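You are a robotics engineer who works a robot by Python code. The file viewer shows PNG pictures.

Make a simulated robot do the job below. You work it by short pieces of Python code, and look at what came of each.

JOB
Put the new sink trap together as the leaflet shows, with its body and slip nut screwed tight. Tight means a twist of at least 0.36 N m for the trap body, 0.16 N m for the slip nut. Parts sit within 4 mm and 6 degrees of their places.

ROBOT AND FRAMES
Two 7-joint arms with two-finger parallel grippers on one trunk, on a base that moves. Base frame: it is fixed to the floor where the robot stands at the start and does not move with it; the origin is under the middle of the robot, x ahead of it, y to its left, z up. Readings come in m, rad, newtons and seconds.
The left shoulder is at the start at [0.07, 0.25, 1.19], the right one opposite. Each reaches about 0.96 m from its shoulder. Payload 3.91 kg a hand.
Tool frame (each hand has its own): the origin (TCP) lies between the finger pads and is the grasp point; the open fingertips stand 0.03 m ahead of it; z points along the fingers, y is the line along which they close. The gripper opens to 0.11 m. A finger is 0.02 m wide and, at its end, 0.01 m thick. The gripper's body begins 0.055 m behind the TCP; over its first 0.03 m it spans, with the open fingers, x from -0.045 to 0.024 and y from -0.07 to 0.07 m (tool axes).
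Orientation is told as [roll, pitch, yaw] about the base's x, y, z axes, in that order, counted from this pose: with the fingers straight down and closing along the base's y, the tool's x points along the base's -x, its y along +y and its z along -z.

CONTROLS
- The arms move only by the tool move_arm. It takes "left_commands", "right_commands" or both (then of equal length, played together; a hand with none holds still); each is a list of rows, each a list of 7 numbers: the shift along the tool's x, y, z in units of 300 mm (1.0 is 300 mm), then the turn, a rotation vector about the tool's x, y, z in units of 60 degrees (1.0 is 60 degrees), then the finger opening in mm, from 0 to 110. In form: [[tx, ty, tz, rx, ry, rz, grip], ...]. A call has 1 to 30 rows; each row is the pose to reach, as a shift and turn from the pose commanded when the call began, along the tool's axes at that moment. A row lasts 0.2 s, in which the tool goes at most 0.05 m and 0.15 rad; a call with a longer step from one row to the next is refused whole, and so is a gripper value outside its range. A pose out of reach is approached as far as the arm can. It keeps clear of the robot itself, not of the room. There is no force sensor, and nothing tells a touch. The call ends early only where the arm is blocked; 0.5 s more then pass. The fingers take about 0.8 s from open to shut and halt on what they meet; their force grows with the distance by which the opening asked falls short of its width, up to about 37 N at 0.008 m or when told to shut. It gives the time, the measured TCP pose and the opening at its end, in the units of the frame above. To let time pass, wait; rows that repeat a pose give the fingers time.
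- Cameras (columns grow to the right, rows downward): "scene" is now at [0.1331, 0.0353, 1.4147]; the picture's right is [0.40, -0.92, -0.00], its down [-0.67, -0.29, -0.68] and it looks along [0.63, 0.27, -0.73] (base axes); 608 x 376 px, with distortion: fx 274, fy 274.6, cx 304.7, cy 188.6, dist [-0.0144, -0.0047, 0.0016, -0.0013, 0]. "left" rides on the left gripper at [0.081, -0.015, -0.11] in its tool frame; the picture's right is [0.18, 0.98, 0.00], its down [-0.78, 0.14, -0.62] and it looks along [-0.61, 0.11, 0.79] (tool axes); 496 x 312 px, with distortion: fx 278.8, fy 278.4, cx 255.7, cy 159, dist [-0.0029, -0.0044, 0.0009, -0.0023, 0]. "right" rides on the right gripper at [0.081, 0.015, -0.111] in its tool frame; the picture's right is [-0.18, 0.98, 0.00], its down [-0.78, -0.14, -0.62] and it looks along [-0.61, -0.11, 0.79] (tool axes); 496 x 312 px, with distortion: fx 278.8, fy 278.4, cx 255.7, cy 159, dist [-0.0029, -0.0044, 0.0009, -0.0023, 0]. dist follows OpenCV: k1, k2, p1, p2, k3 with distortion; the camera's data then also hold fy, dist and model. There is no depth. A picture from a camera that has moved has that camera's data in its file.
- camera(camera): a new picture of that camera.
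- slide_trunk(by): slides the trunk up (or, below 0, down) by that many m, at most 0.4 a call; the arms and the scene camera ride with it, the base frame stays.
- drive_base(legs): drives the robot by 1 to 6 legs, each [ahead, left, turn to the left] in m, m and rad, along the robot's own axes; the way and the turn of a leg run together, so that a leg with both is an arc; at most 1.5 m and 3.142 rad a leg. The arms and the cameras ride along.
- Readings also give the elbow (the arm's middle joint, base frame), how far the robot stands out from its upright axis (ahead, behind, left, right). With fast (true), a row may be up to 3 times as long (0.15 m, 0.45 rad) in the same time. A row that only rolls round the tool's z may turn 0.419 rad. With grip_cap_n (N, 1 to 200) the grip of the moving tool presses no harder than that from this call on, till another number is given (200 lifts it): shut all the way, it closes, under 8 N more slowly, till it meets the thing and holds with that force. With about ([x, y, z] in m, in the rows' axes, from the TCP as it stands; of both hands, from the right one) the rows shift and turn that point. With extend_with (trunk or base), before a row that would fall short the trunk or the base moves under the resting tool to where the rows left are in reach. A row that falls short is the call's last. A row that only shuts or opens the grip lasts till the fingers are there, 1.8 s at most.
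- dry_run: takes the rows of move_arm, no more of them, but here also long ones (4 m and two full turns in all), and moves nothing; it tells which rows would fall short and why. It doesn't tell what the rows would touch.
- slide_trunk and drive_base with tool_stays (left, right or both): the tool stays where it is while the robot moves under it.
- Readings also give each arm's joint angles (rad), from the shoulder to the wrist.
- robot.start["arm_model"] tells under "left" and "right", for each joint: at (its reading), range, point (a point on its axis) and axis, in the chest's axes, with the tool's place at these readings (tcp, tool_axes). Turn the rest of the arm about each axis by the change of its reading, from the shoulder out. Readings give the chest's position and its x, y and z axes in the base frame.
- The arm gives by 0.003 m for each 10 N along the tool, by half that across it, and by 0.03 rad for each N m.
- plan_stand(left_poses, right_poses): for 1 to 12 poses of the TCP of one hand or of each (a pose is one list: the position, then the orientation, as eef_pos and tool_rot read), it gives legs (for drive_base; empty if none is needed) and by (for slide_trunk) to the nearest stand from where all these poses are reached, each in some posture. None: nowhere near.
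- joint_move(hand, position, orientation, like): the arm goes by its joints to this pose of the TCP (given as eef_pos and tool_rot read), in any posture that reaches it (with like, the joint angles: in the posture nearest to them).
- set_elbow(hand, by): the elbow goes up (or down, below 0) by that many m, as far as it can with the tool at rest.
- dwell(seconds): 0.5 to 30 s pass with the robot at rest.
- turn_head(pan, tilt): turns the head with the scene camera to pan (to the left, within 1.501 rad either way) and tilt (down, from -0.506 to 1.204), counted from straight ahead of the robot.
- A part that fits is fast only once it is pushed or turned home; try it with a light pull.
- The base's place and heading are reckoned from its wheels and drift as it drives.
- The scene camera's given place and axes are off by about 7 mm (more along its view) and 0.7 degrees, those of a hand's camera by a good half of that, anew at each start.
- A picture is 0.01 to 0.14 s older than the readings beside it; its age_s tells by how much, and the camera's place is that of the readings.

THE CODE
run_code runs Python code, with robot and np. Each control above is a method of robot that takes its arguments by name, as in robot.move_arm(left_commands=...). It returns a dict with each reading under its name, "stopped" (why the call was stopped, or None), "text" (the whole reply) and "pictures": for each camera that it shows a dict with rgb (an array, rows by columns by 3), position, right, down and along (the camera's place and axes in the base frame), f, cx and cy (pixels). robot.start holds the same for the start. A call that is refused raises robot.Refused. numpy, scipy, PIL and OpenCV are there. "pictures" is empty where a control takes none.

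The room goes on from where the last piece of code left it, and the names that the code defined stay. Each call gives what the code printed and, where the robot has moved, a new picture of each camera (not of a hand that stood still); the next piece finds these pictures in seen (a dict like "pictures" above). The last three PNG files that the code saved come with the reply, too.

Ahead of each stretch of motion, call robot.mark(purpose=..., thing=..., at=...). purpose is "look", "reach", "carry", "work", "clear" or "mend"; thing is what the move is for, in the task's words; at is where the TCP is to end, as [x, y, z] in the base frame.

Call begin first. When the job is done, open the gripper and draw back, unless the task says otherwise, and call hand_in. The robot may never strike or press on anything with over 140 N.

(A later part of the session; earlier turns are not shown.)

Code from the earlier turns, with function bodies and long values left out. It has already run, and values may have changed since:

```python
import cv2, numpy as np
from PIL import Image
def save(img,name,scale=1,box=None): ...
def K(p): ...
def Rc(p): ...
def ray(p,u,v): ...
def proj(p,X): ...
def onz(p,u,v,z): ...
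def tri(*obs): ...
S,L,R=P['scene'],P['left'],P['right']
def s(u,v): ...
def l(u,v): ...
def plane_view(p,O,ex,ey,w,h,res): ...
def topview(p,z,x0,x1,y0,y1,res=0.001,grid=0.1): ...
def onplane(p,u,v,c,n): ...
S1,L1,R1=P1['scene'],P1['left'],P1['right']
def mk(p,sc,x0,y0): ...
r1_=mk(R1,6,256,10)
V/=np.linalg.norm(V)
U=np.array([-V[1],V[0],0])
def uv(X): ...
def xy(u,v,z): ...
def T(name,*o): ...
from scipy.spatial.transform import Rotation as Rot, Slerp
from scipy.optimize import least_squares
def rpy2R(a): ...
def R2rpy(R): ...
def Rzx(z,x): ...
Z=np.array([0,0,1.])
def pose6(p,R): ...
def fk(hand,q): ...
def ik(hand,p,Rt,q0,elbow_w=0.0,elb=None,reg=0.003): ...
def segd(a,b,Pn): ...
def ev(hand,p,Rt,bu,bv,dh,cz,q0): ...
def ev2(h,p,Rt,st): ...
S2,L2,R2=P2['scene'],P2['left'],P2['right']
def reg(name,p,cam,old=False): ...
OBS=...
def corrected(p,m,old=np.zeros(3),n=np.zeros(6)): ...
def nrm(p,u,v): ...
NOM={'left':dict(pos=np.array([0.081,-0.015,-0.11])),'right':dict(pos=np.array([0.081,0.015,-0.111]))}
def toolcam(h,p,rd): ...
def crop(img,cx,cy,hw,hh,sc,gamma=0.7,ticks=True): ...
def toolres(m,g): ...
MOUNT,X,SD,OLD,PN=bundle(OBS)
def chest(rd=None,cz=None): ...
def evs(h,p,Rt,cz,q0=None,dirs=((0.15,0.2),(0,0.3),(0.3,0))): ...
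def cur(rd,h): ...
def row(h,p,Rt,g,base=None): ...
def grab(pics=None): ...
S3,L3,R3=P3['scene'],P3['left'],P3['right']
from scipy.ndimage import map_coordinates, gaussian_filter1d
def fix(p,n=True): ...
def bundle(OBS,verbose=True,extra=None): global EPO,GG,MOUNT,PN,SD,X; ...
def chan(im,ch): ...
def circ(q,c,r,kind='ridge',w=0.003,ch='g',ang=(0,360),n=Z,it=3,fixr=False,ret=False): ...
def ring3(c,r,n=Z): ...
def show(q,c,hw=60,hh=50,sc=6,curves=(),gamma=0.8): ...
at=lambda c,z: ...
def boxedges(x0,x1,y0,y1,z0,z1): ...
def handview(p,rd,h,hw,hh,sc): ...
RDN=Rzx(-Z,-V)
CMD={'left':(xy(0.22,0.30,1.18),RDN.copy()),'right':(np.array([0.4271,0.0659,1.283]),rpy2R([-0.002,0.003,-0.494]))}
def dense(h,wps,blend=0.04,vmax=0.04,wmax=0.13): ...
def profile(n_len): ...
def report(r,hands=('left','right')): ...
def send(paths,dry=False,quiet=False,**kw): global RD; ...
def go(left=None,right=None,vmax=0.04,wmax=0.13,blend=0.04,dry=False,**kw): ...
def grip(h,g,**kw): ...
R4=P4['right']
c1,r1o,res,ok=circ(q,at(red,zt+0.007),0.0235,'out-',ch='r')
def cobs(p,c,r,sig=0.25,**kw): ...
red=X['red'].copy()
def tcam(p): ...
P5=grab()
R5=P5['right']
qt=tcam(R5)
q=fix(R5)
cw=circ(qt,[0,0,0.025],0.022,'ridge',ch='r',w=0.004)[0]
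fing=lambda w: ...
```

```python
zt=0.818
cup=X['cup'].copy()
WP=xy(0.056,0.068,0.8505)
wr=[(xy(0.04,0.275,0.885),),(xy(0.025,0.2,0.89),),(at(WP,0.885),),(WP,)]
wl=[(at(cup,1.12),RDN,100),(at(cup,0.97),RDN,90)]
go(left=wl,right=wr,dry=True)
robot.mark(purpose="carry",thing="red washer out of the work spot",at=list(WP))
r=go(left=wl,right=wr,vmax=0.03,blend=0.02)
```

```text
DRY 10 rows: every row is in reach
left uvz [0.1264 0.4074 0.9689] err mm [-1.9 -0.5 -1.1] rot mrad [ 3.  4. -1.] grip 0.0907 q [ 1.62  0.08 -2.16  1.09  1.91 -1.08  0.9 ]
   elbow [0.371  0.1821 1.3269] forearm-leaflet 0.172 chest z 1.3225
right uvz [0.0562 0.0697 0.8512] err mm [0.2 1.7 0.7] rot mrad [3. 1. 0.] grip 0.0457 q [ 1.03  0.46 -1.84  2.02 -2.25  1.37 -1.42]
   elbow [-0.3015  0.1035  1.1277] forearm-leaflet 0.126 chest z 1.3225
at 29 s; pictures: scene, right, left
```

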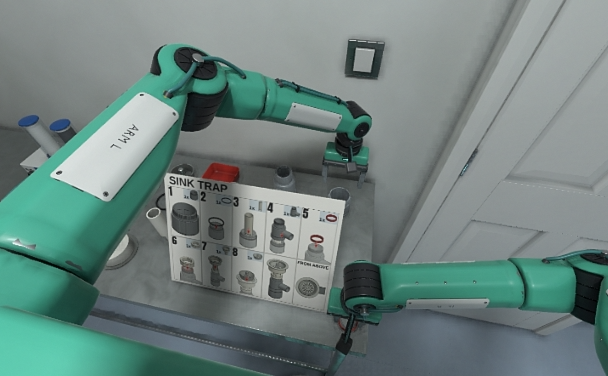

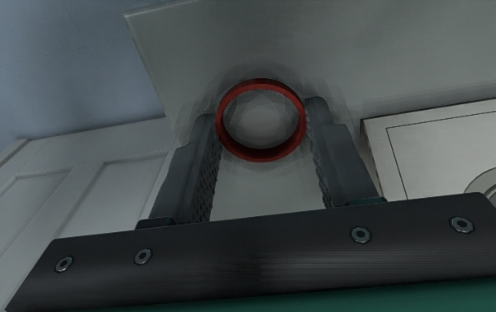

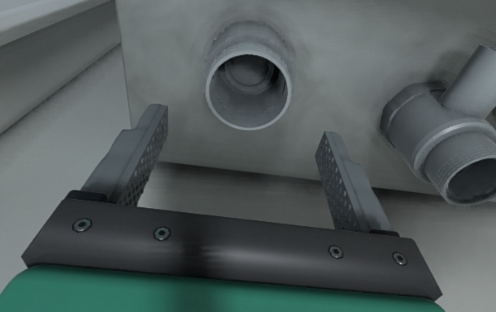

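```python
P6=grab();L6,R6=P6['left'],P6['right']
o,c2,rr,res=cobs(L6,X['cup'],0.031);print(uv(c2),rr,res);OBS['cup'].append(o)
o,c2,rr,res=cobs(R5,X['red'],0.022,kind='ridge',ch='r');OBS['red'].append(o)
OBS['tcf']=OBS['tcf']+[(R6,125.3,16.5,0.7)]
bundle(OBS)
for n in ('red','cup','foot','oring','br','bl','nut','tcf','tcb','body'): print('%-9s'%n,uv(X[n]),np.round(SD[n]*1000,1))
q=fix(L6);cc,rr,_,_=circ(q,X['cup'],0.031);print(uv(cc),rr,circ(q,cc,0.0297,'out+',w=0.0015),circ(q,cc,0.0325,'out-',w=0.0015))
for px in [(116,3),(122.5,60),(130,120)]: print(uv(onz(q,*px,zt)))
q5=fix(R5)
for px in [(142,2),(160,58),(176,108)]: print(uv(onz(q5,*px,zt)))
a=show(q,cc,60,65,8,[ring3(cc,0.0325),ring3(at(cc,zt+0.045),0.038),ring3(at(cc,zt),0.038),ring3(at(cc,zt+0.01),0.019)])
Image.fromarray(a).save('a.png')
save(L6['rgb'],'b.png',8,(370,40,496,210))
```

```text
[0.1286 0.4082 0.8841] 0.030548334641157863 0.00011486940359563269
rms px 0.2331210899830611 ep [ 0.0028 -0.0031  0.0113 -0.0001  0.0004  0.0004] g [ 0.0095  0.0552  0.0298  0.0234 -0.0634  0.0453  0.0249]
[[-0.      0.0022  0.0083 -0.0033  0.0047 -0.0056]
 [ 0.0047 -0.0062 -0.0049 -0.0033  0.0076 -0.0005]
 [-0.002  -0.0022  0.0111 -0.0053 -0.0048 -0.0078]]
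[[0.0014 0.0016 0.0018 0.002  0.0018 0.0015]
 [0.0002 0.0006 0.0017 0.0018 0.0014 0.0011]
 [0.0002 0.0006 0.0015 0.0017 0.0012 0.001 ]]
  out body l2 [-0.2008  1.1907]
  out oring l0 [-1.0287  0.1264]
red       [0.0498 0.2812 0.8268] [1.  0.7 2.2]
cup       [0.1284 0.4079 0.8848] [1.2 0.7 2.1]
foot      [0.112  0.2681 0.8213] [1.3 0.7 2.5]
oring     [0.6851 0.3111 0.8199] [2.1 1.5 2.9]
br        [0.1071 0.0763 0.827 ] [1.8 1.1 4.8]
bl        [0.5306 0.0692 0.8173] [2.1 1.5 3.7]
nut       [0.4157 0.3893 0.8411] [1.7 0.9 2.6]
tcf       [0.0044 0.0105 0.812 ] [0.9 1.  2.7]
tcb       [0.0178 0.5393 0.8236] [2.  1.9 3.3]
body      [0.3133 0.431  0.9206] [1.7 0.8 2.5]
[0.1284 0.4079 0.8848] 0.030455365362696565 (array([0.7038, 0.0049, 0.8848]), np.float64(0.029352551731783142), np.float64(6.400454046032698e-05), np.float64(1.0)) (array([0.7038, 0.005 , 0.8848]), np.float64(0.031988625204565004), np.float64(6.180262846478338e-05), np.float64(1.0))
[0.0121 0.3782 0.818 ]
[0.0125 0.4259 0.818 ]
[0.0136 0.4907 0.818 ]
[0.0106 0.219  0.818 ]
[0.0091 0.2422 0.818 ]
[0.0074 0.2683 0.818 ]
at 29 s; pictures: a.png, b.png
```

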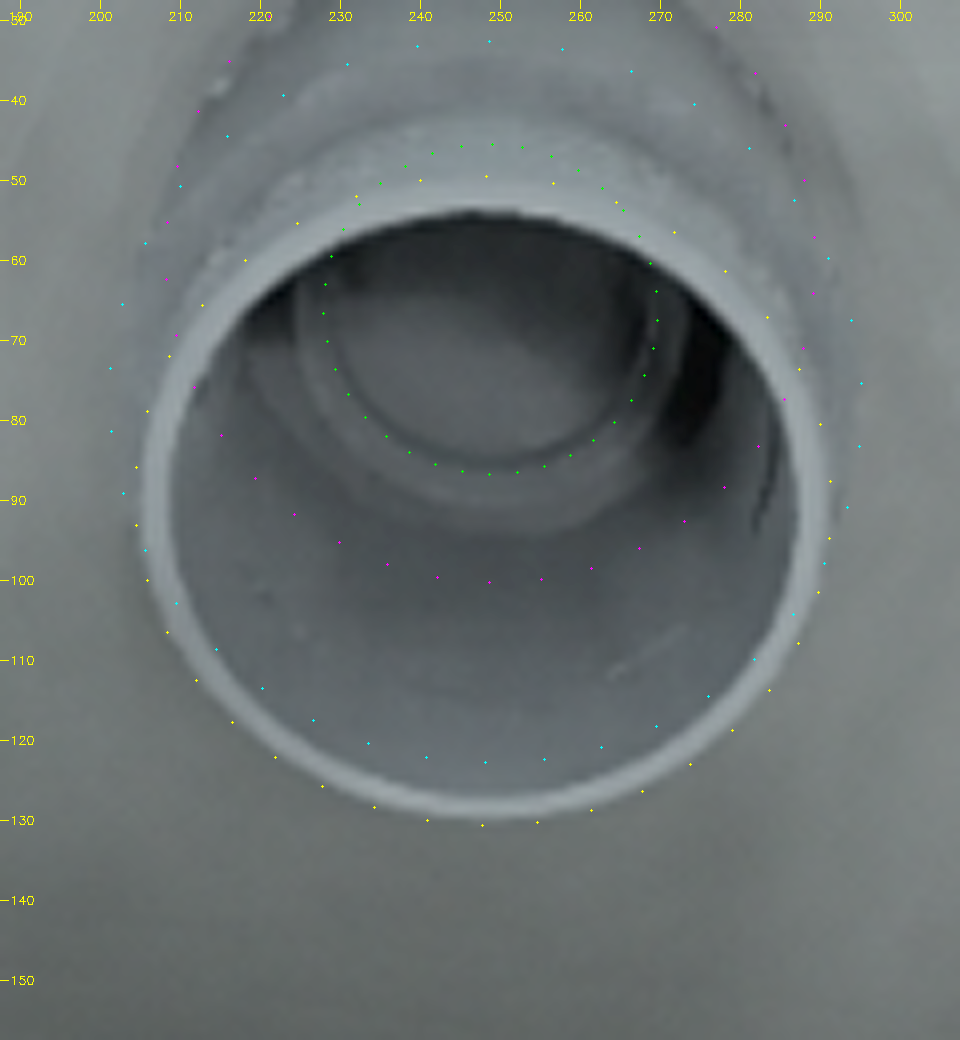

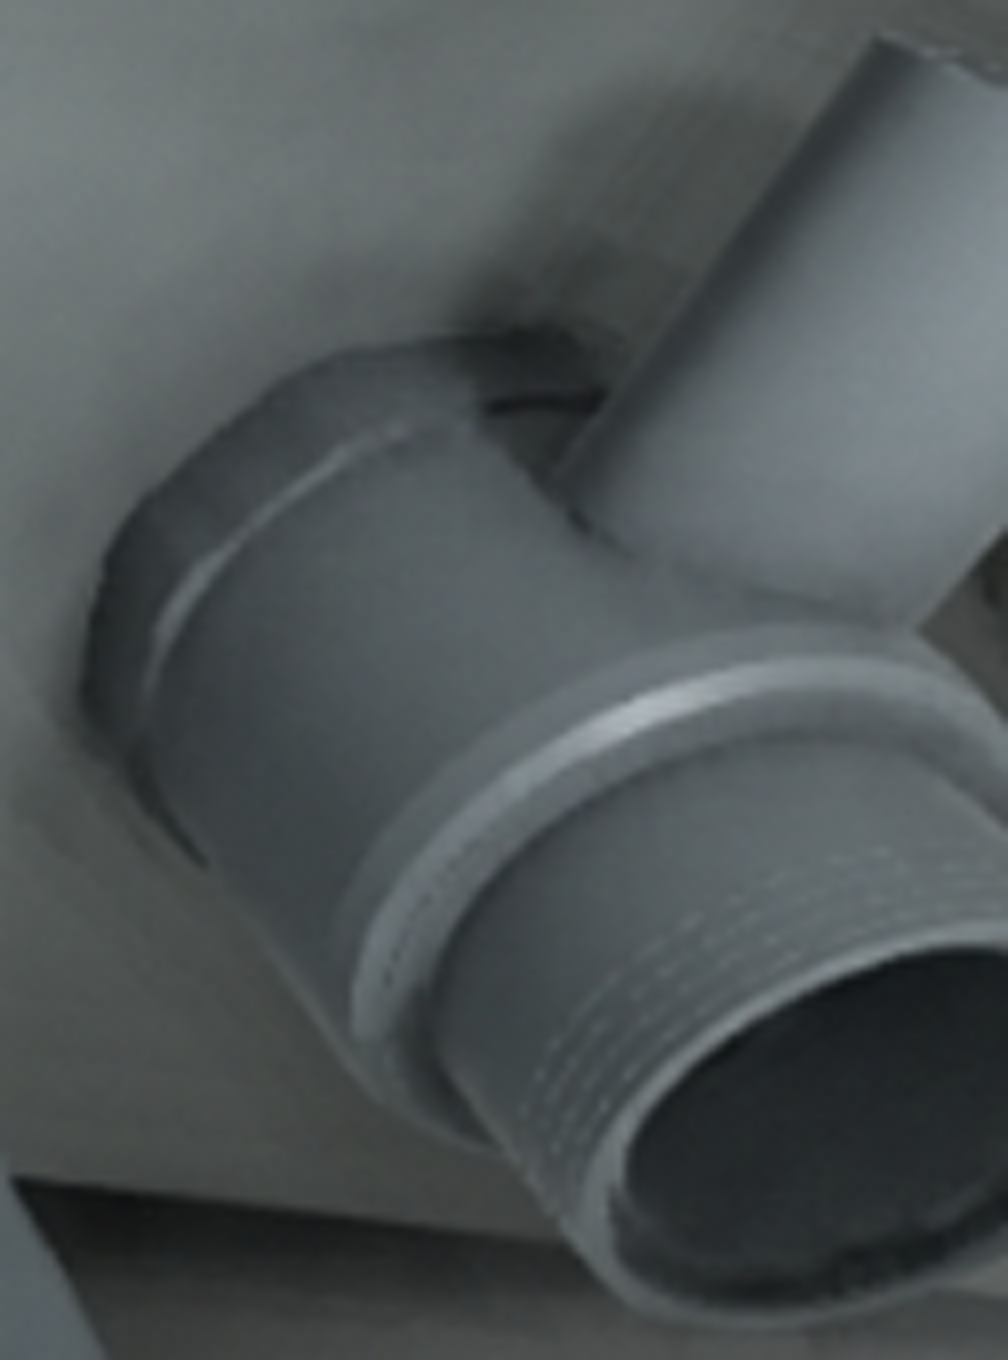

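```python
RH=Rzx(U,Z); A=xy(0.072,0.365,zt)
cup=X['cup'].copy()
Rmid=Slerp([0,1],Rot.from_matrix([RDN,RH]))(0.45).as_matrix()
wr=[(xy(0.045,0.068,0.90),RDN,70),(xy(-0.04,0.20,0.92),Rmid,90),(xy(-0.035,0.365,0.84),RH,100)]
go(right=wr+[(xy(0.058,0.365,0.84),)],dry=True)
robot.mark(purpose="clear",thing="red washer",at=list(xy(-0.035,0.365,0.84)))
r=grip('right',62,quiet=True)
robot.mark(purpose="reach",thing="trap cup",at=list(at(cup,0.899)))
r=go(right=wr,left=[(at(cup,0.899)+0.001*U,RDN,84)],wmax=0.145)
```

```text
DRY 22 rows: every row is in reach
left uvz [0.1289 0.4088 0.8999] err mm [-0.5  0.9  0.9] rot mrad [-2.  4.  1.] grip 0.0846 q [ 1.51  0.04 -2.2   0.98  1.89 -1.01  0.86]
   elbow [0.3522 0.1801 1.2821] forearm-leaflet 0.126 chest z 1.3182
right uvz [-0.0368  0.3653  0.8391] err mm [-1.8  0.3 -0.9] rot mrad [-1.  6. -2.] grip 0.0999 q [ 0.74  0.36 -1.06  0.58 -0.47  1.41 -2.14]
   elbow [-0.2674  0.0561  1.0451] forearm-leaflet 0.36 chest z 1.3182
at 34 s; pictures: scene, right, left
```

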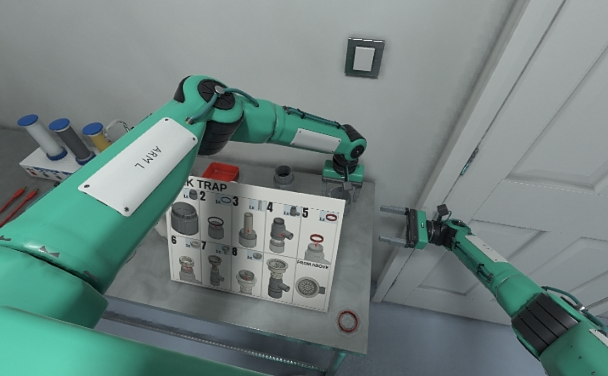

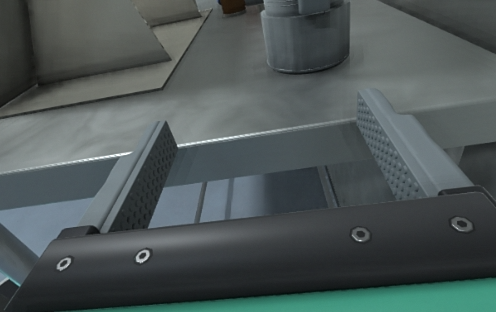

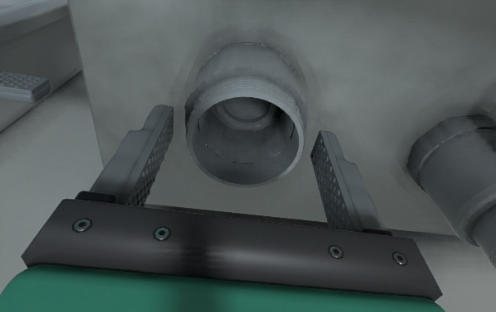

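```python
P7=grab();L7,R7=P7['left'],P7['right'];qt=tcam(L7)
for z in (0.013,0.015,0.017,0.019): print(z,circ(qt,[0,0,z],0.0295,'out+',w=0.003,ang=(-80,80)),circ(qt,[0,0,z],0.0307,'ridge',w=0.003))
cw=circ(qt,[0,0,0.016],0.0307,'ridge')[0]
Image.fromarray(show(qt,cw,85,85,7,[ring3(cw,0.032),ring3(cw+[0,0,0.019],0.037),ring3(cw+[0,0,0.065],0.037)],gamma=0.7)).save('a.png')
q=fix(R7);cc=at(cup,0.883)
Image.fromarray(show(q,at(cup,0.85),65,50,9,[ring3(at(cc,zt+0.045),0.037),ring3(at(cc,zt),0.037),np.linspace(xy(0.011,0.3,zt),xy(0.0125,0.45,zt),40)])).save('b.png')
for px in [(20,168),(100,155),(200,141),(340,121)]: print(uv(onz(q,*px,zt)))
```

```text
0.013 (array([ 0.0023, -0.0003,  0.013 ]), np.float64(0.028680530799268068), np.float64(5.410594192585376e-05), np.float64(1.0)) (array([ 0.0006, -0.001 ,  0.013 ]), np.float64(0.030834131668730485), np.float64(0.0003843757628470591), np.float64(0.8333333333333334))
0.015 (array([ 0.0009, -0.0001,  0.015 ]), np.float64(0.029168187585968983), np.float64(6.135951917630826e-05), np.float64(1.0)) (array([-0.0009, -0.0008,  0.015 ]), np.float64(0.03134249052566614), np.float64(0.0003571897670970568), np.float64(0.8333333333333334))
0.017 (array([-0.0005,  0.0001,  0.017 ]), np.float64(0.029633361561089106), np.float64(6.231740023712913e-05), np.float64(1.0)) (array([-0.0008,  0.0001,  0.017 ]), np.float64(0.030595572118674245), np.float64(0.00013694116285587615), np.float64(0.6222222222222222))
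0.019 (array([-0.002 ,  0.0003,  0.019 ]), np.float64(0.030143071157799007), np.float64(6.174863313468393e-05), np.float64(1.0)) (array([-0.0022,  0.0003,  0.019 ]), np.float64(0.031032407897982596), np.float64(0.00015162184472798657), np.float64(0.6))
[0.0116 0.1908 0.818 ]
[0.0133 0.251  0.818 ]
[0.0127 0.3219 0.818 ]
[0.0125 0.4115 0.818 ]
at 34 s; pictures: a.png, b.png
```

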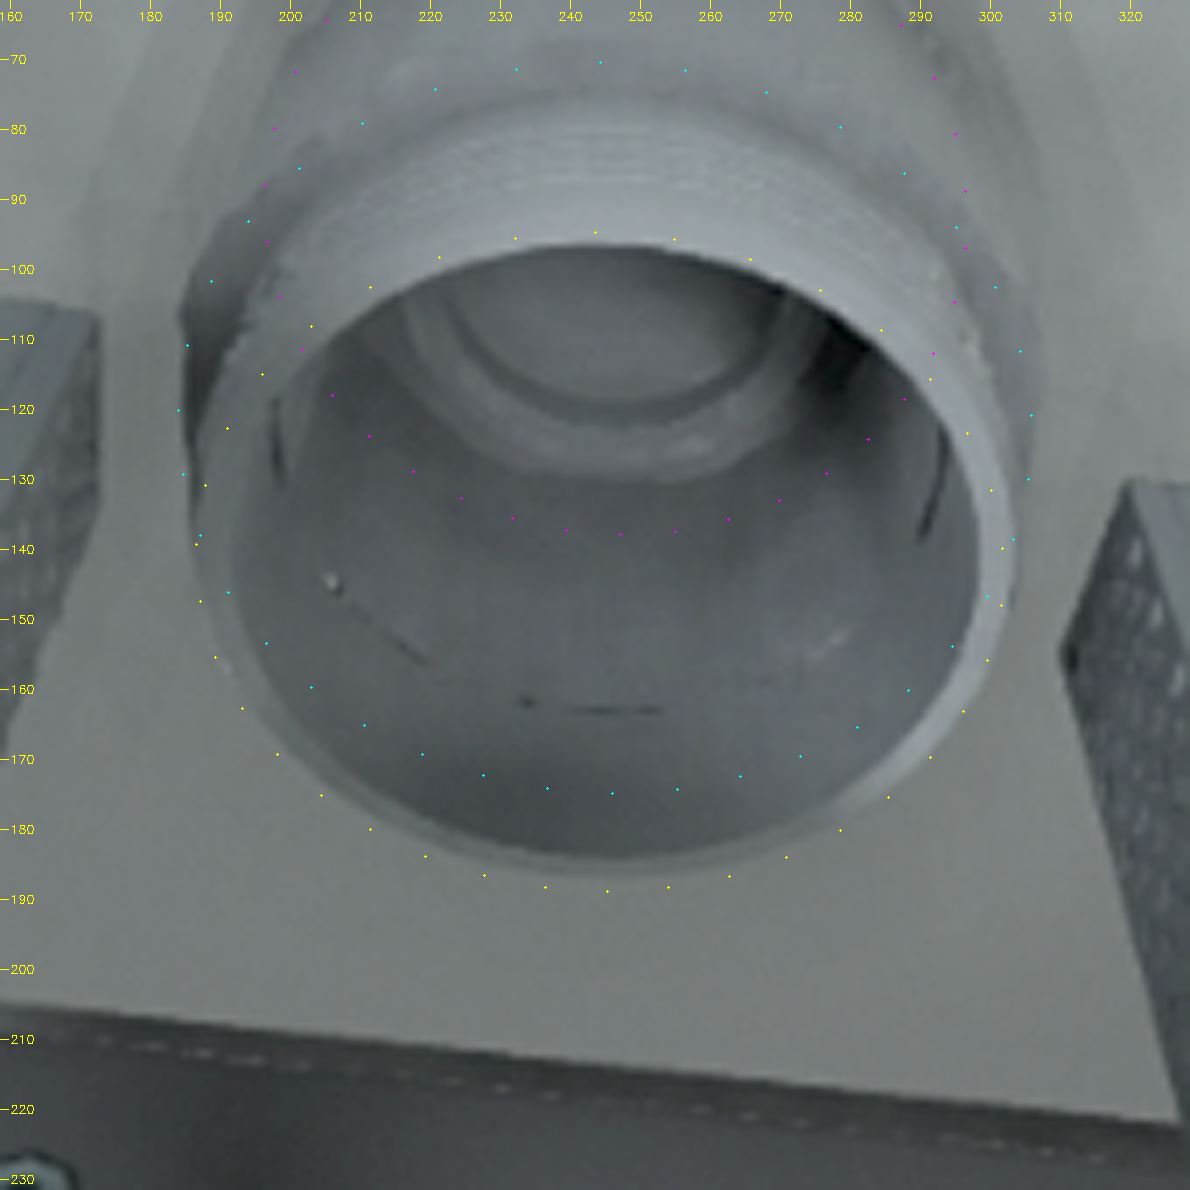

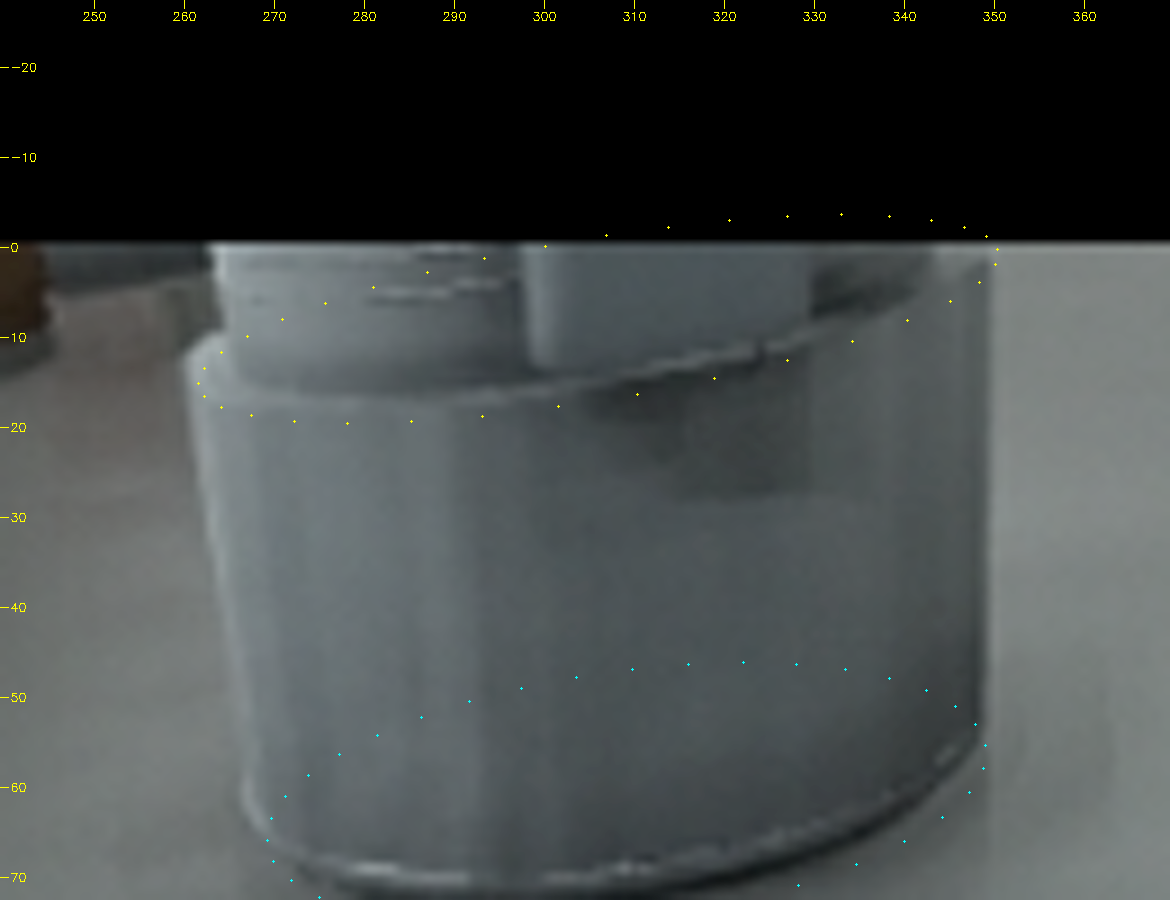

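```python
robot.mark(purpose="carry",thing="trap cup",at=list(at(A,0.899)))
r=grip('left',0,grip_cap_n=20)
P8a=grab(robot.camera(camera='left')['pictures'])
p0=CMD['left'][0].copy()
r=go(left=[(p0+[0,0,0.015],),(at(A,0.914),),(at(A,0.899),)],vmax=0.025,blend=0.012)
robot.mark(purpose="reach",thing="trap cup, to hold it",at=list(xy(0.058,0.365,0.841)))
r=go(right=[(xy(0.058,0.365,0.841),RH,100)],vmax=0.03)
report(r)
```

```text
left uvz [0.1295 0.4091 0.8998] err mm [0.1 1.2 0.8] rot mrad [ 2. -1.  1.] grip 0.065 q [ 1.5   0.04 -2.2   0.98  1.89 -1.02  0.86]
   elbow [0.3568 0.1812 1.2829] forearm-leaflet 0.127 chest z 1.3182
left uvz [0.0727 0.366  0.8998] err mm [0.7 1.  0.8] rot mrad [ 2. -1.  1.] grip 0.0649 q [ 1.5  -0.01 -2.15  1.08  1.8  -1.02  1.03]
   elbow [0.3376 0.1803 1.28  ] forearm-leaflet 0.108 chest z 1.3184
right uvz [0.058  0.3647 0.8405] err mm [-0.  -0.3 -0.5] rot mrad [-0.  5. -4.] grip 0.0999 q [ 0.74  0.26 -1.11  0.64 -0.46  1.25 -2.13]
   elbow [-0.2301  0.0606  1.0382] forearm-leaflet 0.296 chest z 1.3197
left uvz [0.0725 0.3658 0.8997] err mm [0.5 0.8 0.7] rot mrad [ 2. -1.  1.] grip 0.0649 q [ 1.5  -0.01 -2.16  1.08  1.8  -1.02  1.03]
   elbow [0.3358 0.1832 1.2835] forearm-leaflet 0.109 chest z 1.3197
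right uvz [0.058  0.3647 0.8405] err mm [-0.  -0.3 -0.5] rot mrad [-0.  5. -4.] grip 0.0999 q [ 0.74  0.26 -1.11  0.64 -0.46  1.25 -2.13]
   elbow [-0.2301  0.0606  1.0382] forearm-leaflet 0.296 chest z 1.3197
at 39 s; pictures: scene, right, left
```

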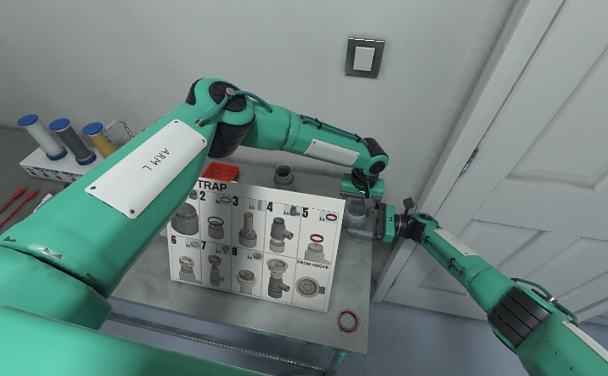

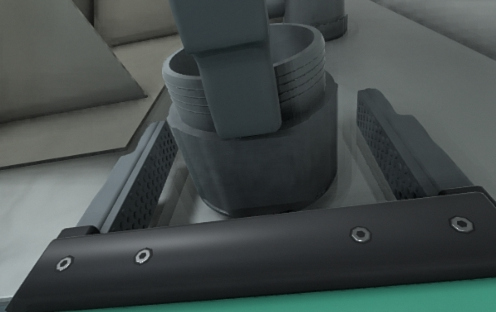

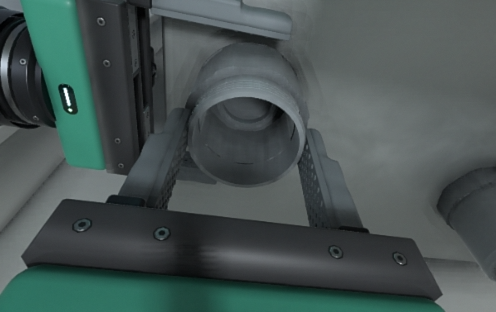

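```python
P8=grab();L8,R8=P8['left'],P8['right']
for p in (P8a['left'],L8):
    for z in (0.015,0.016,0.017): print(z,circ(tcam(p),[0,0,z],0.0295,'out+',w=0.003,ang=(-80,80)))
qt=tcam(R8);ex_=np.array([1.,0,0])
cR=np.array([0.042,0,0.014])
a=show(qt,[0.015,0,0.014],115,115,6,[ring3(cR,0.032,np.array([1,1e-6,0])),ring3(cR-[0.019,0,0],0.037,np.array([1,1e-6,0])),ring3(cR-[0.064,0,0],0.037,np.array([1,1e-6,0]))],gamma=0.6)
Image.fromarray(a).save('a.png')
```

```text
0.015 (array([0.0008, 0.0002, 0.015 ]), np.float64(0.02923843450891126), np.float64(0.00010127691914638311), np.float64(1.0))
0.016 (array([0.0001, 0.0003, 0.016 ]), np.float64(0.029456055899834323), np.float64(0.00010528245652217764), np.float64(1.0))
0.017 (array([-0.0006,  0.0004,  0.017 ]), np.float64(0.029654681375763676), np.float64(9.298265700643724e-05), np.float64(1.0))
0.015 (array([0.0009, 0.0002, 0.015 ]), np.float64(0.02916923521526273), np.float64(8.88125538694752e-05), np.float64(1.0))
0.016 (array([0.0002, 0.0003, 0.016 ]), np.float64(0.029398002450283654), np.float64(0.0001101677784172625), np.float64(1.0))
0.017 (array([-0.0006,  0.0004,  0.017 ]), np.float64(0.029648938002496752), np.float64(0.0001141018327032485), np.float64(0.975))
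at 39 s; pictures: a.png
```

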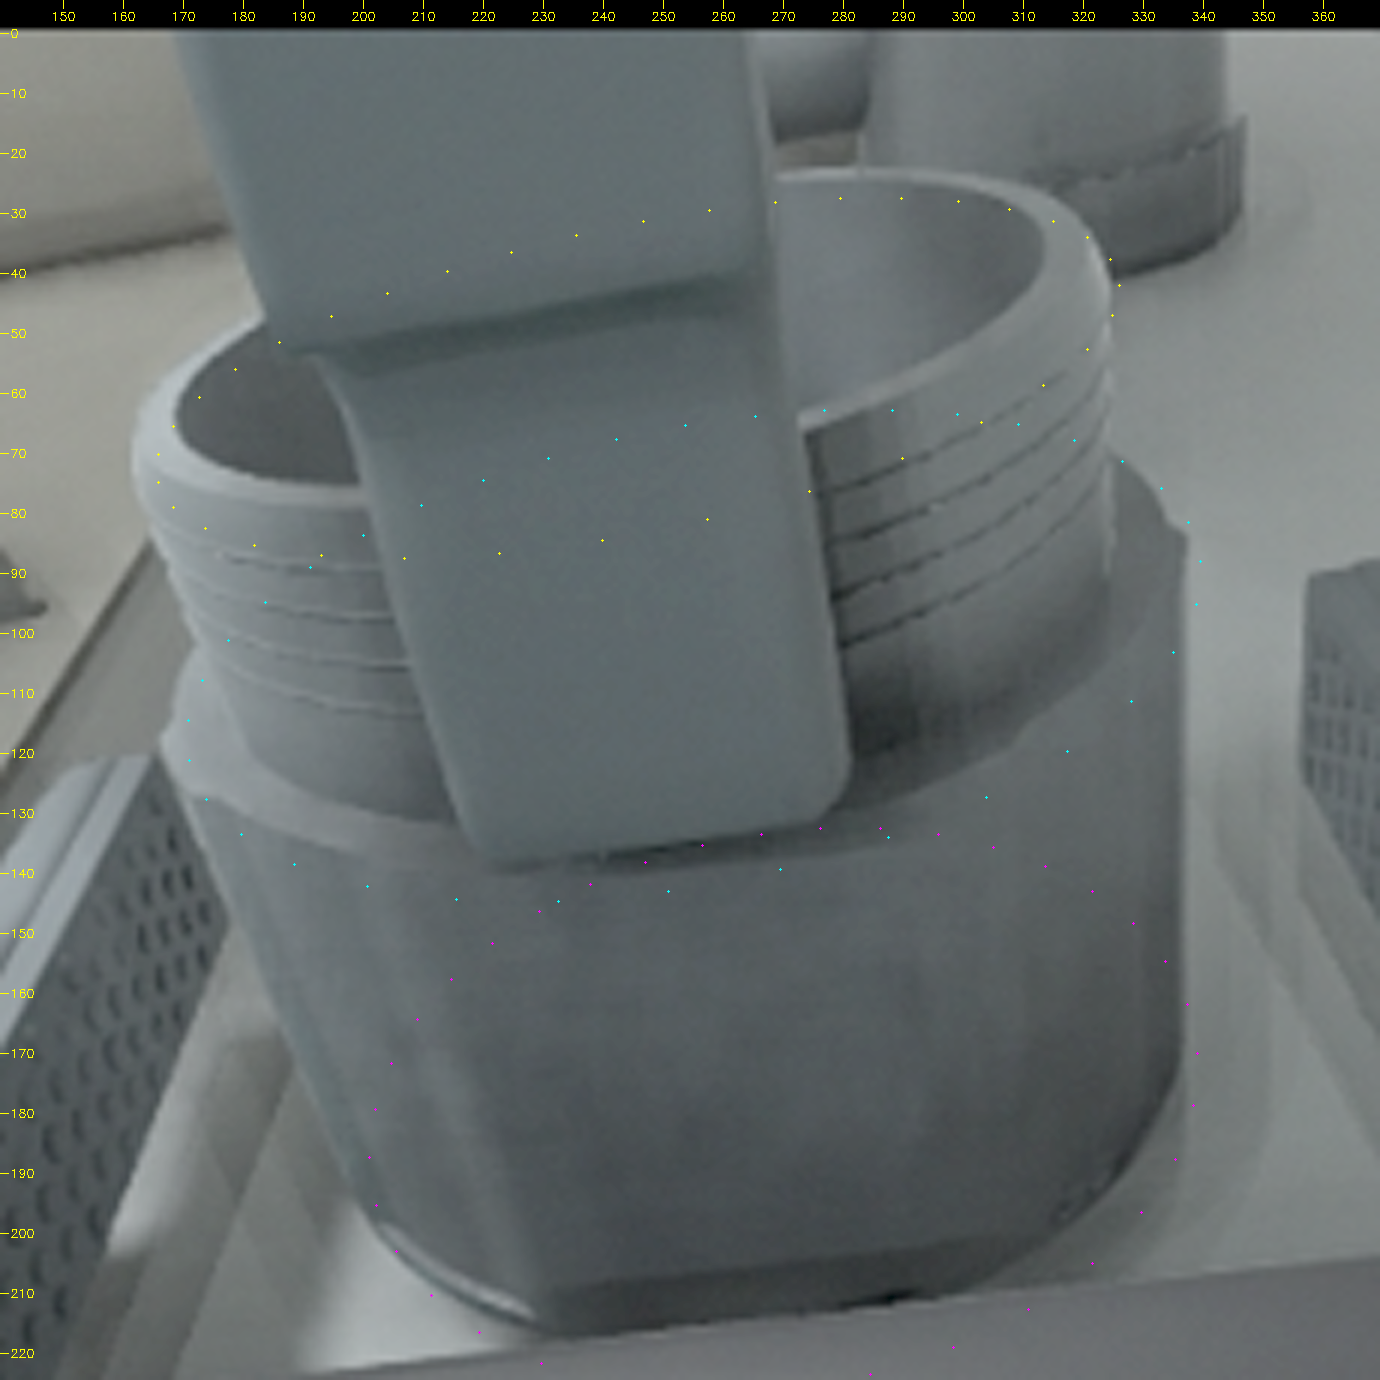

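```python
robot.mark(purpose="work",thing="hold the trap cup",at=list(CMD['right'][0]))
r=grip('right',0,grip_cap_n=200)
robot.mark(purpose="clear",thing="trap cup",at=list(at(A,1.0)))
r=grip('left',88); report(r)
P9=grab({**robot.camera(camera='left')['pictures'],**robot.camera(camera='right')['pictures']});L9,R9=P9['left'],P9['right']
for z in (0.015,0.016,0.017): print(z,circ(tcam(L9),[0,0,z],0.0295,'out+',w=0.003,ang=(-80,80)))
```

```text
right uvz [0.0579 0.3648 0.8414] err mm [-0.1 -0.2  0.4] rot mrad [-2. -0. -1.] grip 0.0749 q [ 0.74  0.27 -1.11  0.65 -0.46  1.24 -2.12]
   elbow [-0.2333  0.0617  1.0361] forearm-leaflet 0.297 chest z 1.3197
left uvz [0.0725 0.3658 0.8996] err mm [0.5 0.8 0.6] rot mrad [4. 1. 1.] grip 0.0882 q [ 1.5  -0.01 -2.15  1.08  1.8  -1.03  1.03]
   elbow [0.3363 0.1812 1.2808] forearm-leaflet 0.108 chest z 1.3197
left uvz [0.0725 0.3658 0.8996] err mm [0.5 0.8 0.6] rot mrad [4. 1. 1.] grip 0.0882 q [ 1.5  -0.01 -2.15  1.08  1.8  -1.03  1.03]
   elbow [0.3363 0.1812 1.2808] forearm-leaflet 0.108 chest z 1.3197
right uvz [0.057  0.3652 0.8425] err mm [-1.   0.2  1.5] rot mrad [-0. -0. -1.] grip 0.0749 q [ 0.74  0.27 -1.11  0.65 -0.46  1.25 -2.12]
   elbow [-0.2333  0.0617  1.0361] forearm-leaflet 0.298 chest z 1.3197
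0.015 (array([ 0.0001, -0.0006,  0.015 ]), np.float64(0.029120874726984436), np.float64(7.268762219190053e-05), np.float64(0.975))
0.016 (array([-0.0006, -0.0005,  0.016 ]), np.float64(0.02941575286977954), np.float64(7.105290579253326e-05), np.float64(0.975))
0.017 (array([-0.0013, -0.0004,  0.017 ]), np.float64(0.029612927568078047), np.float64(7.110073755286009e-05), np.float64(0.975))
at 40 s; pictures: scene, right, left
```

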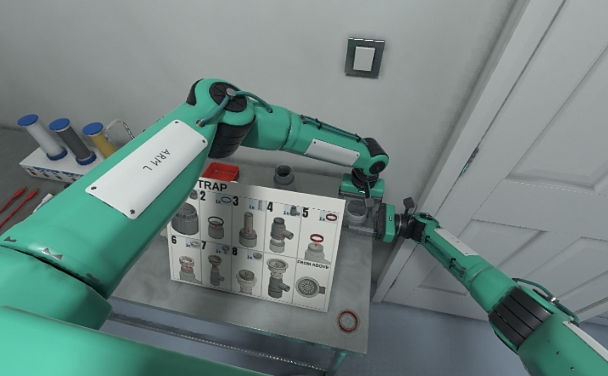

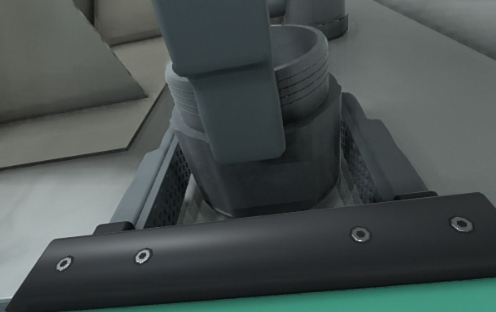

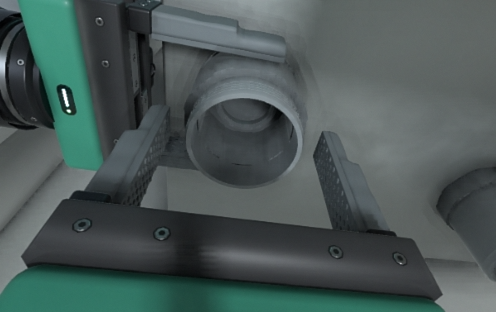

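```python
AX=A+0.0006*V-0.0008*U
og=X['oring'].copy()
wl=[(at(A,1.04),RDN,90),(xy(0.60,0.365,1.04),),(at(og,1.02),),(at(og,0.91),RDN,92)]
go(left=wl,dry=True)
robot.mark(purpose="reach",thing="O-ring",at=list(at(og,0.851)))
r=go(left=wl,vmax=0.046,blend=0.06);report(r,['right'])
```

```text
DRY 24 rows: every row is in reach
left uvz [0.6862 0.3112 0.9088] err mm [ 1.1  0.1 -1.2] rot mrad [-4. -4. -1.] grip 0.0926 q [ 1.52  1.05 -2.13  1.2   1.79 -1.    0.09]
   elbow [ 0.693  -0.0078  1.3022] forearm-leaflet 0.169 chest z 1.318
right uvz [0.0591 0.3642 0.8408] err mm [ 1.1 -0.8 -0.2] rot mrad [-0. -0. -0.] grip 0.0749 q [ 0.74  0.26 -1.09  0.64 -0.48  1.25 -2.12]
   elbow [-0.2301  0.0601  1.0374] forearm-leaflet 0.295 chest z 1.318
at 46 s; pictures: scene, right, left
```

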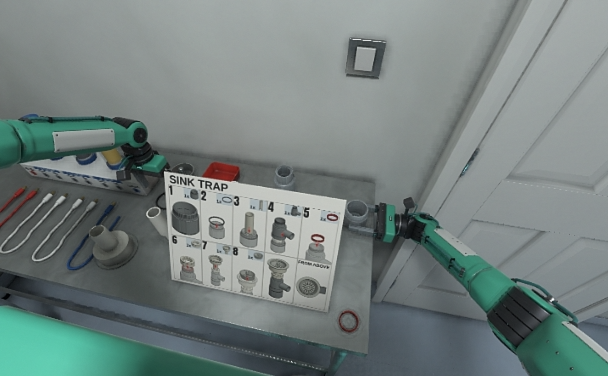

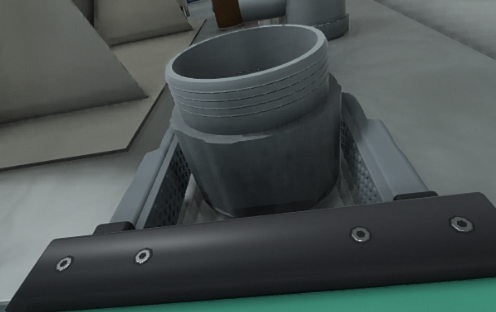

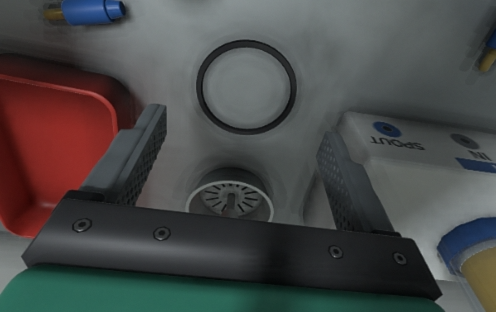

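```python
P10=grab();L10,R10=P10['left'],P10['right']
OBS['oring']=[r1_(1350,718)]
for p in (L1,L2,L10):
    o,c2,rr,res=cobs(p,at(og,0.8205),0.036,kind='valley',w=0.005);OBS['oring'].append(o);print(p['id'],uv(c2),rr,res)
    q=fix(p);a,b=circ(q,c2,rr+0.002,'out+',w=0.002),circ(q,c2,rr-0.002,'out-',w=0.002);print('   ',a[1],b[1],(a[1]+b[1])/2)
q=fix(L10);c2=circ(q,at(og,0.8205),0.036,'valley',0.005)[0]
Image.fromarray(show(q,c2,60,58,11,[],gamma=0.5)).save('a.png')
Image.fromarray(crop(L10['rgb'],230,195,50,35,12,0.6)).save('b.png')
```

```text
l1 [0.6843 0.3128 0.8205] 0.03590549643744402 0.00013027999028136783
    0.03875098346678632 0.033030348155624674 0.035890665811205494
l2 [0.6845 0.3129 0.8205] 0.03585277568561689 0.00011518349416448498
    0.03822358204850914 0.03342934987296739 0.03582646596073827
l11 [0.6853 0.3107 0.8205] 0.03598936441780834 0.0002994687517849509
    0.03739965970435259 0.03341487763450146 0.035407268669427026
at 46 s; pictures: a.png, b.png
```

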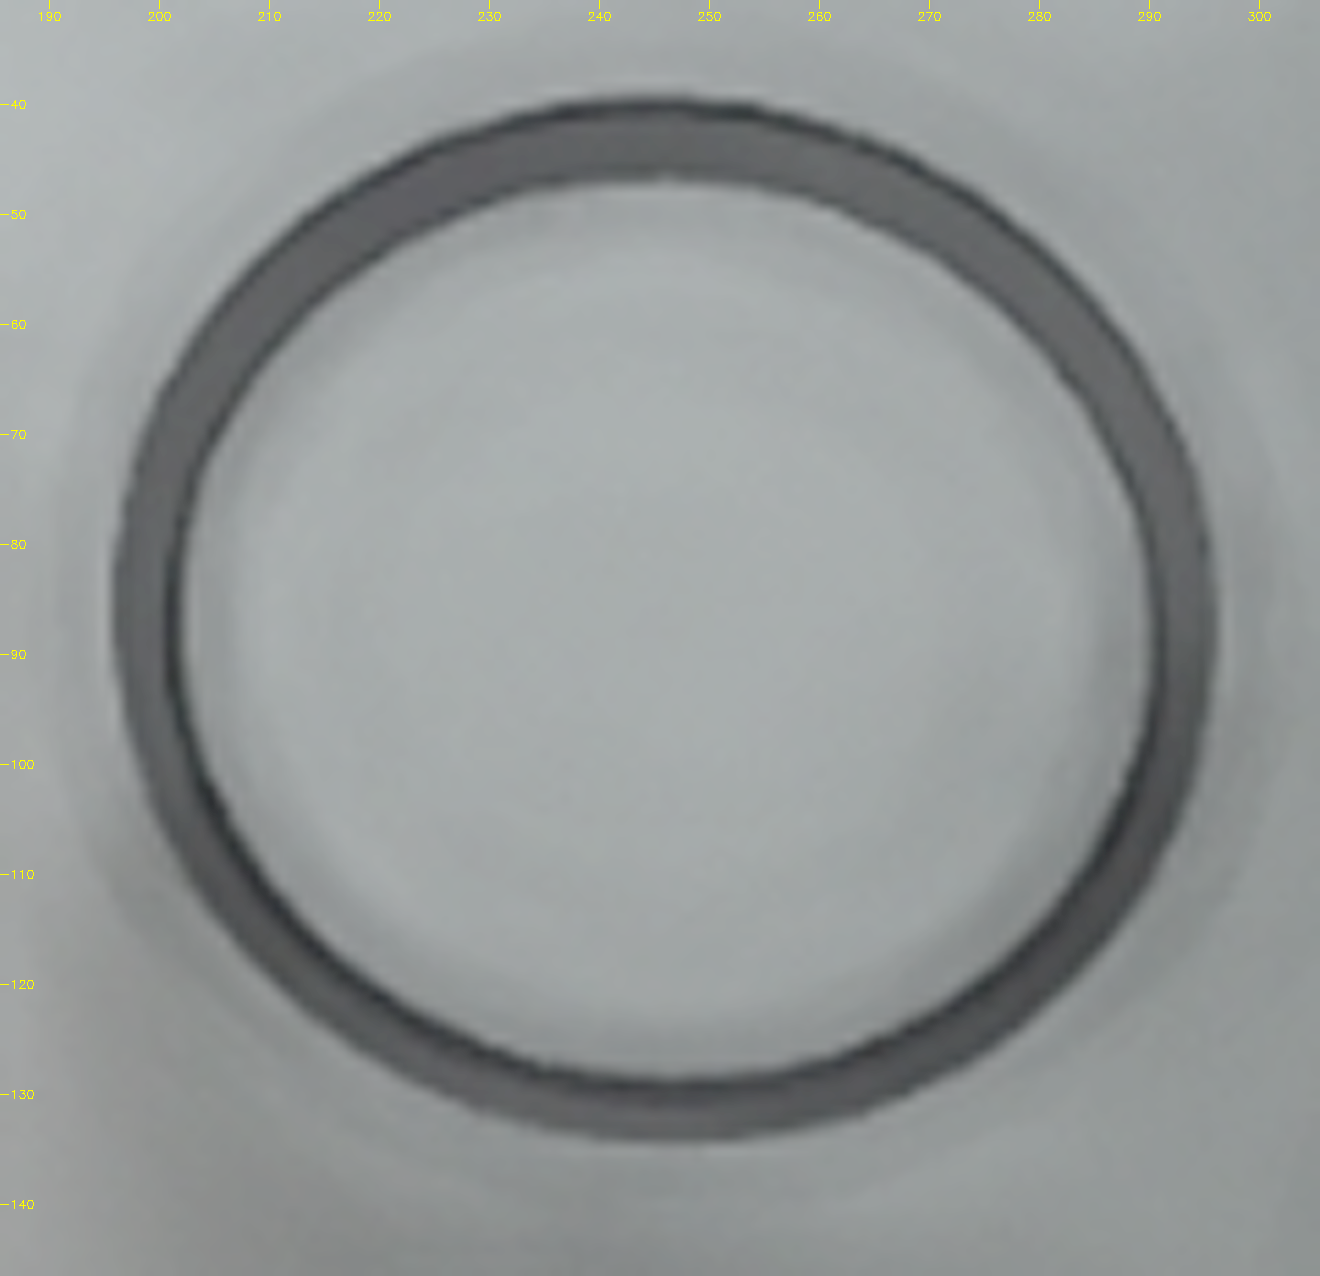

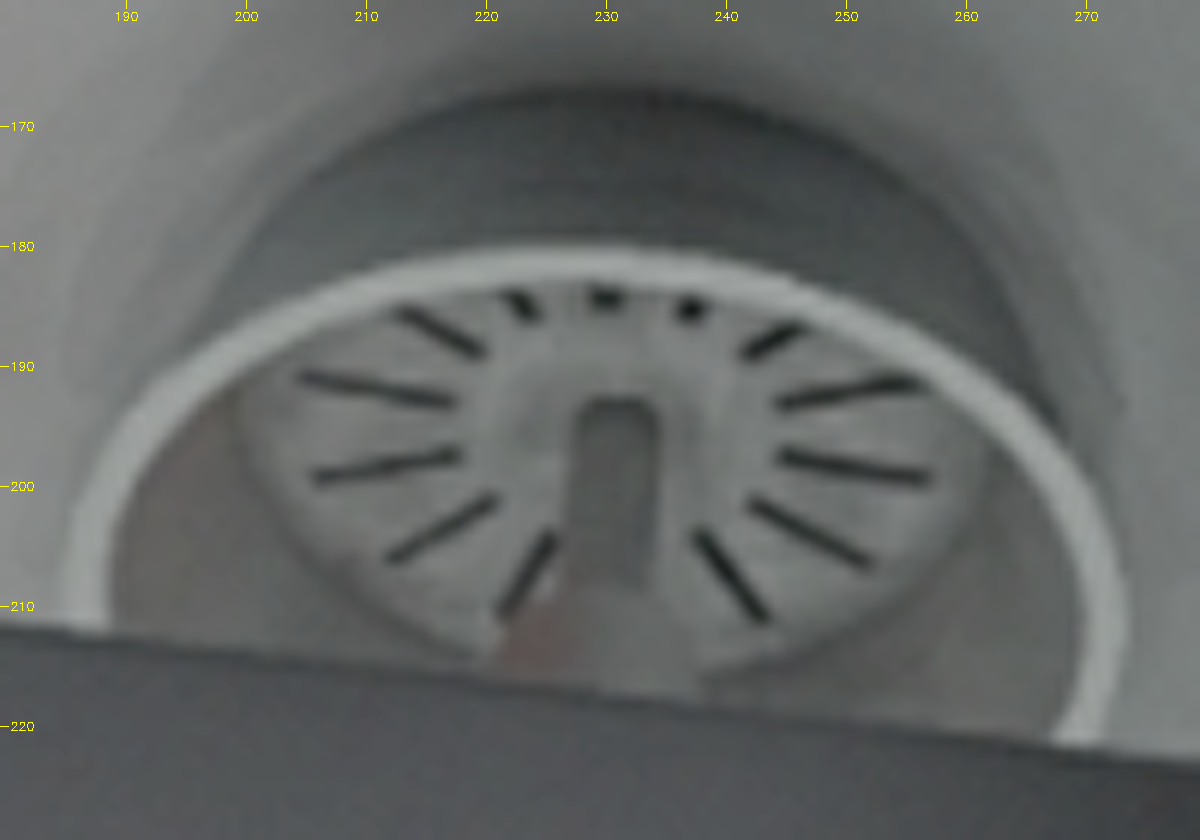

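```python
qt=tcam(L10);zz=0.9095-0.8195
a,b=circ(qt,[0,0,zz],0.0375,'out+',w=0.003),circ(qt,[0,0,zz],0.0335,'out-',w=0.003);print(a,b)
off=(a[0]+b[0])/2;pg=CMD['left'][0]+RDN@[off[0],off[1],0];print(uv(pg))
r=go(left=[(at(pg,0.8495),RDN,88)],vmax=0.025)
P11=grab(r['pictures']);L11=P11['left'];qt1=tcam(L11)
for d in (-0.002,0,0.002,0.004):
    z0=zz+d;z1=z0-(0.91-0.8495)
    a,b=circ(qt,[0,0,z0],0.0375,'out+',w=0.003),circ(qt,[0,0,z0],0.0335,'out-',w=0.003)
    a1,b1=circ(qt1,[0,0,z1],0.0375,'out+',w=0.003),circ(qt1,[0,0,z1],0.0335,'out-',w=0.003)
    print(round(z1,4),(a[1]+b[1])/2,(a1[1]+b1[1])/2,(a1[0]+b1[0])/2,a1[1],b1[1])
```

```text
(array([-0.0025, -0.0007,  0.09  ]), np.float64(0.038784846243006384), np.float64(0.0001102614566458951), np.float64(1.0)) (array([-0.0019, -0.0007,  0.09  ]), np.float64(0.03342522026878749), np.float64(8.191547559630377e-05), np.float64(1.0))
[0.6844 0.3133 0.91  ]
left uvz [0.6849 0.3126 0.8508] err mm [ 0.5 -0.7  1.3] rot mrad [ 3. -3. -1.] grip 0.0881 q [ 1.38  0.97 -2.09  1.08  1.83 -0.92  0.04]
   elbow [0.676  0.0097 1.265 ] forearm-leaflet 0.153 chest z 1.3181
0.0275 0.035744017647626886 0.035760287625589776 [-0.0009  0.0015  0.0275] 0.037232629153808594 0.03428794609737096
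0.0295 0.03610503325589694 0.0355732610910179 [0.0004 0.0004 0.0295] 0.03627912777353028 0.034867394408505524
0.0315 0.03553684671006394 0.03603170279376542 [-0.0006  0.0005  0.0315] 0.03656196618669004 0.0355014394008408
0.0335 0.03576908520877248 0.03618173870658055 [0.0014 0.0001 0.0335] 0.038136507363666 0.034226970049495105
at 47 s; pictures: scene, right, left
```

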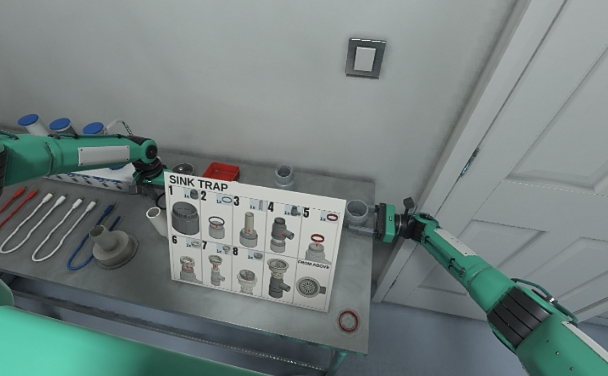

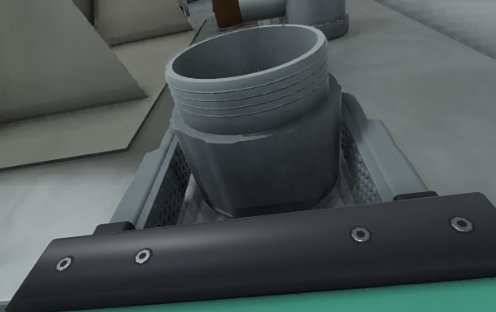

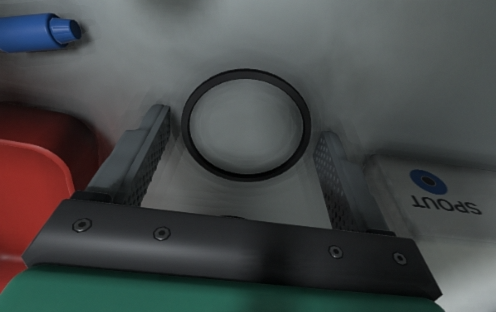

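```python
from skimage import measure
```

```text
Traceback (most recent call last):
  File "code39", line 2, in <module>
    from skimage import measure
ModuleNotFoundError: No module named 'skimage'
at 47 s; pictures: none, as the robot has not moved
```

```python
def thr_edges(q,c,r_in,r_out,ch='g'):
    G=chan(q['rgb'],ch);a=np.radians(np.arange(0,360,4.));D=np.c_[np.cos(a),np.sin(a),0*a];t=np.linspace(r_in,r_out,161)
    Xs=np.array(c)+t[None,:,None]*D[:,None,:];px=proj(q,Xs.reshape(-1,3));I=map_coordinates(G,[px[:,1],px[:,0]],order=3).reshape(len(a),-1);px=px.reshape(len(a),-1,2);ins=[];outs=[]
    for k in range(len(a)):
        lo=np.percentile(I[k],15);j=np.argmin(I[k]);g=gaussian_filter1d(np.gradient(I[k]),1.5)
        bi,bo=I[k][:12].mean(),I[k][-12:].mean();i0=np.argmax(I[k]<(bi+lo)/2);i1=len(t)-1-np.argmax(I[k][::-1]<(bo+lo)/2)
        i0=max(i0-8,0)+np.argmin(g[max(i0-8,0):i0+8]);i1=max(i1-8,0)+np.argmax(g[max(i1-8,0):i1+8]);ins.append(px[k,i0]);outs.append(px[k,i1])
    return np.array(ins),np.array(outs)
def rays(q,px):
    x=cv2.undistortPoints(np.array(px,float)[:,None],K(q),np.array(q['dist'],float))[:,0];return np.c_[x,np.ones(len(x))]@Rc(q).T
def radat(q,D,c,z): return np.linalg.norm((q['position']+D*((z-q['position'][2])/D[:,2])[:,None])[:,:2]-c[:2],axis=1)
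def ringres(q,Di,Do,c,h,ri,ro):
    zs=[c[2]+h*k for k in np.linspace(0,1,4)]
    return np.r_[np.max([radat(q,Di,c,z) for z in zs],0)-ri,np.min([radat(q,Do,c,z) for z in zs],0)-ro]
e0=[rays(qt,e) for e in thr_edges(qt,[-0.002,-0.0007,0.09],0.030,0.0415)];e1=[rays(qt1,e) for e in thr_edges(qt1,[0,0.0005,0.030],0.030,0.041)]
for dz in (0.0605,0.059):
    so=least_squares(lambda x:np.r_[ringres(qt,*e0,np.array([x[0],x[1],x[4]+dz]),*x[5:]),ringres(qt1,*e1,x[2:5],*x[5:])],[-0.002,0,0,0,0.028,0.003,0.034,0.0375],loss='cauchy',f_scale=0.0002,x_scale=0.001)
    print(dz,so.x*1000,np.median(np.abs(so.fun))*1000)
Image.fromarray(crop(L11['rgb'],245,125,100,70,7,0.5)).save('a.png')
```

```text
0.0605 [-3.1593 -0.5939  0.4882  3.0227 30.3994  2.4502 34.1564 38.7871] 0.17035462283084696
0.059 [-0.869  -0.8647  2.6874  2.6627 26.9081  2.3916 33.3102 37.8259] 0.16593607798666768
at 47 s; pictures: a.png
```

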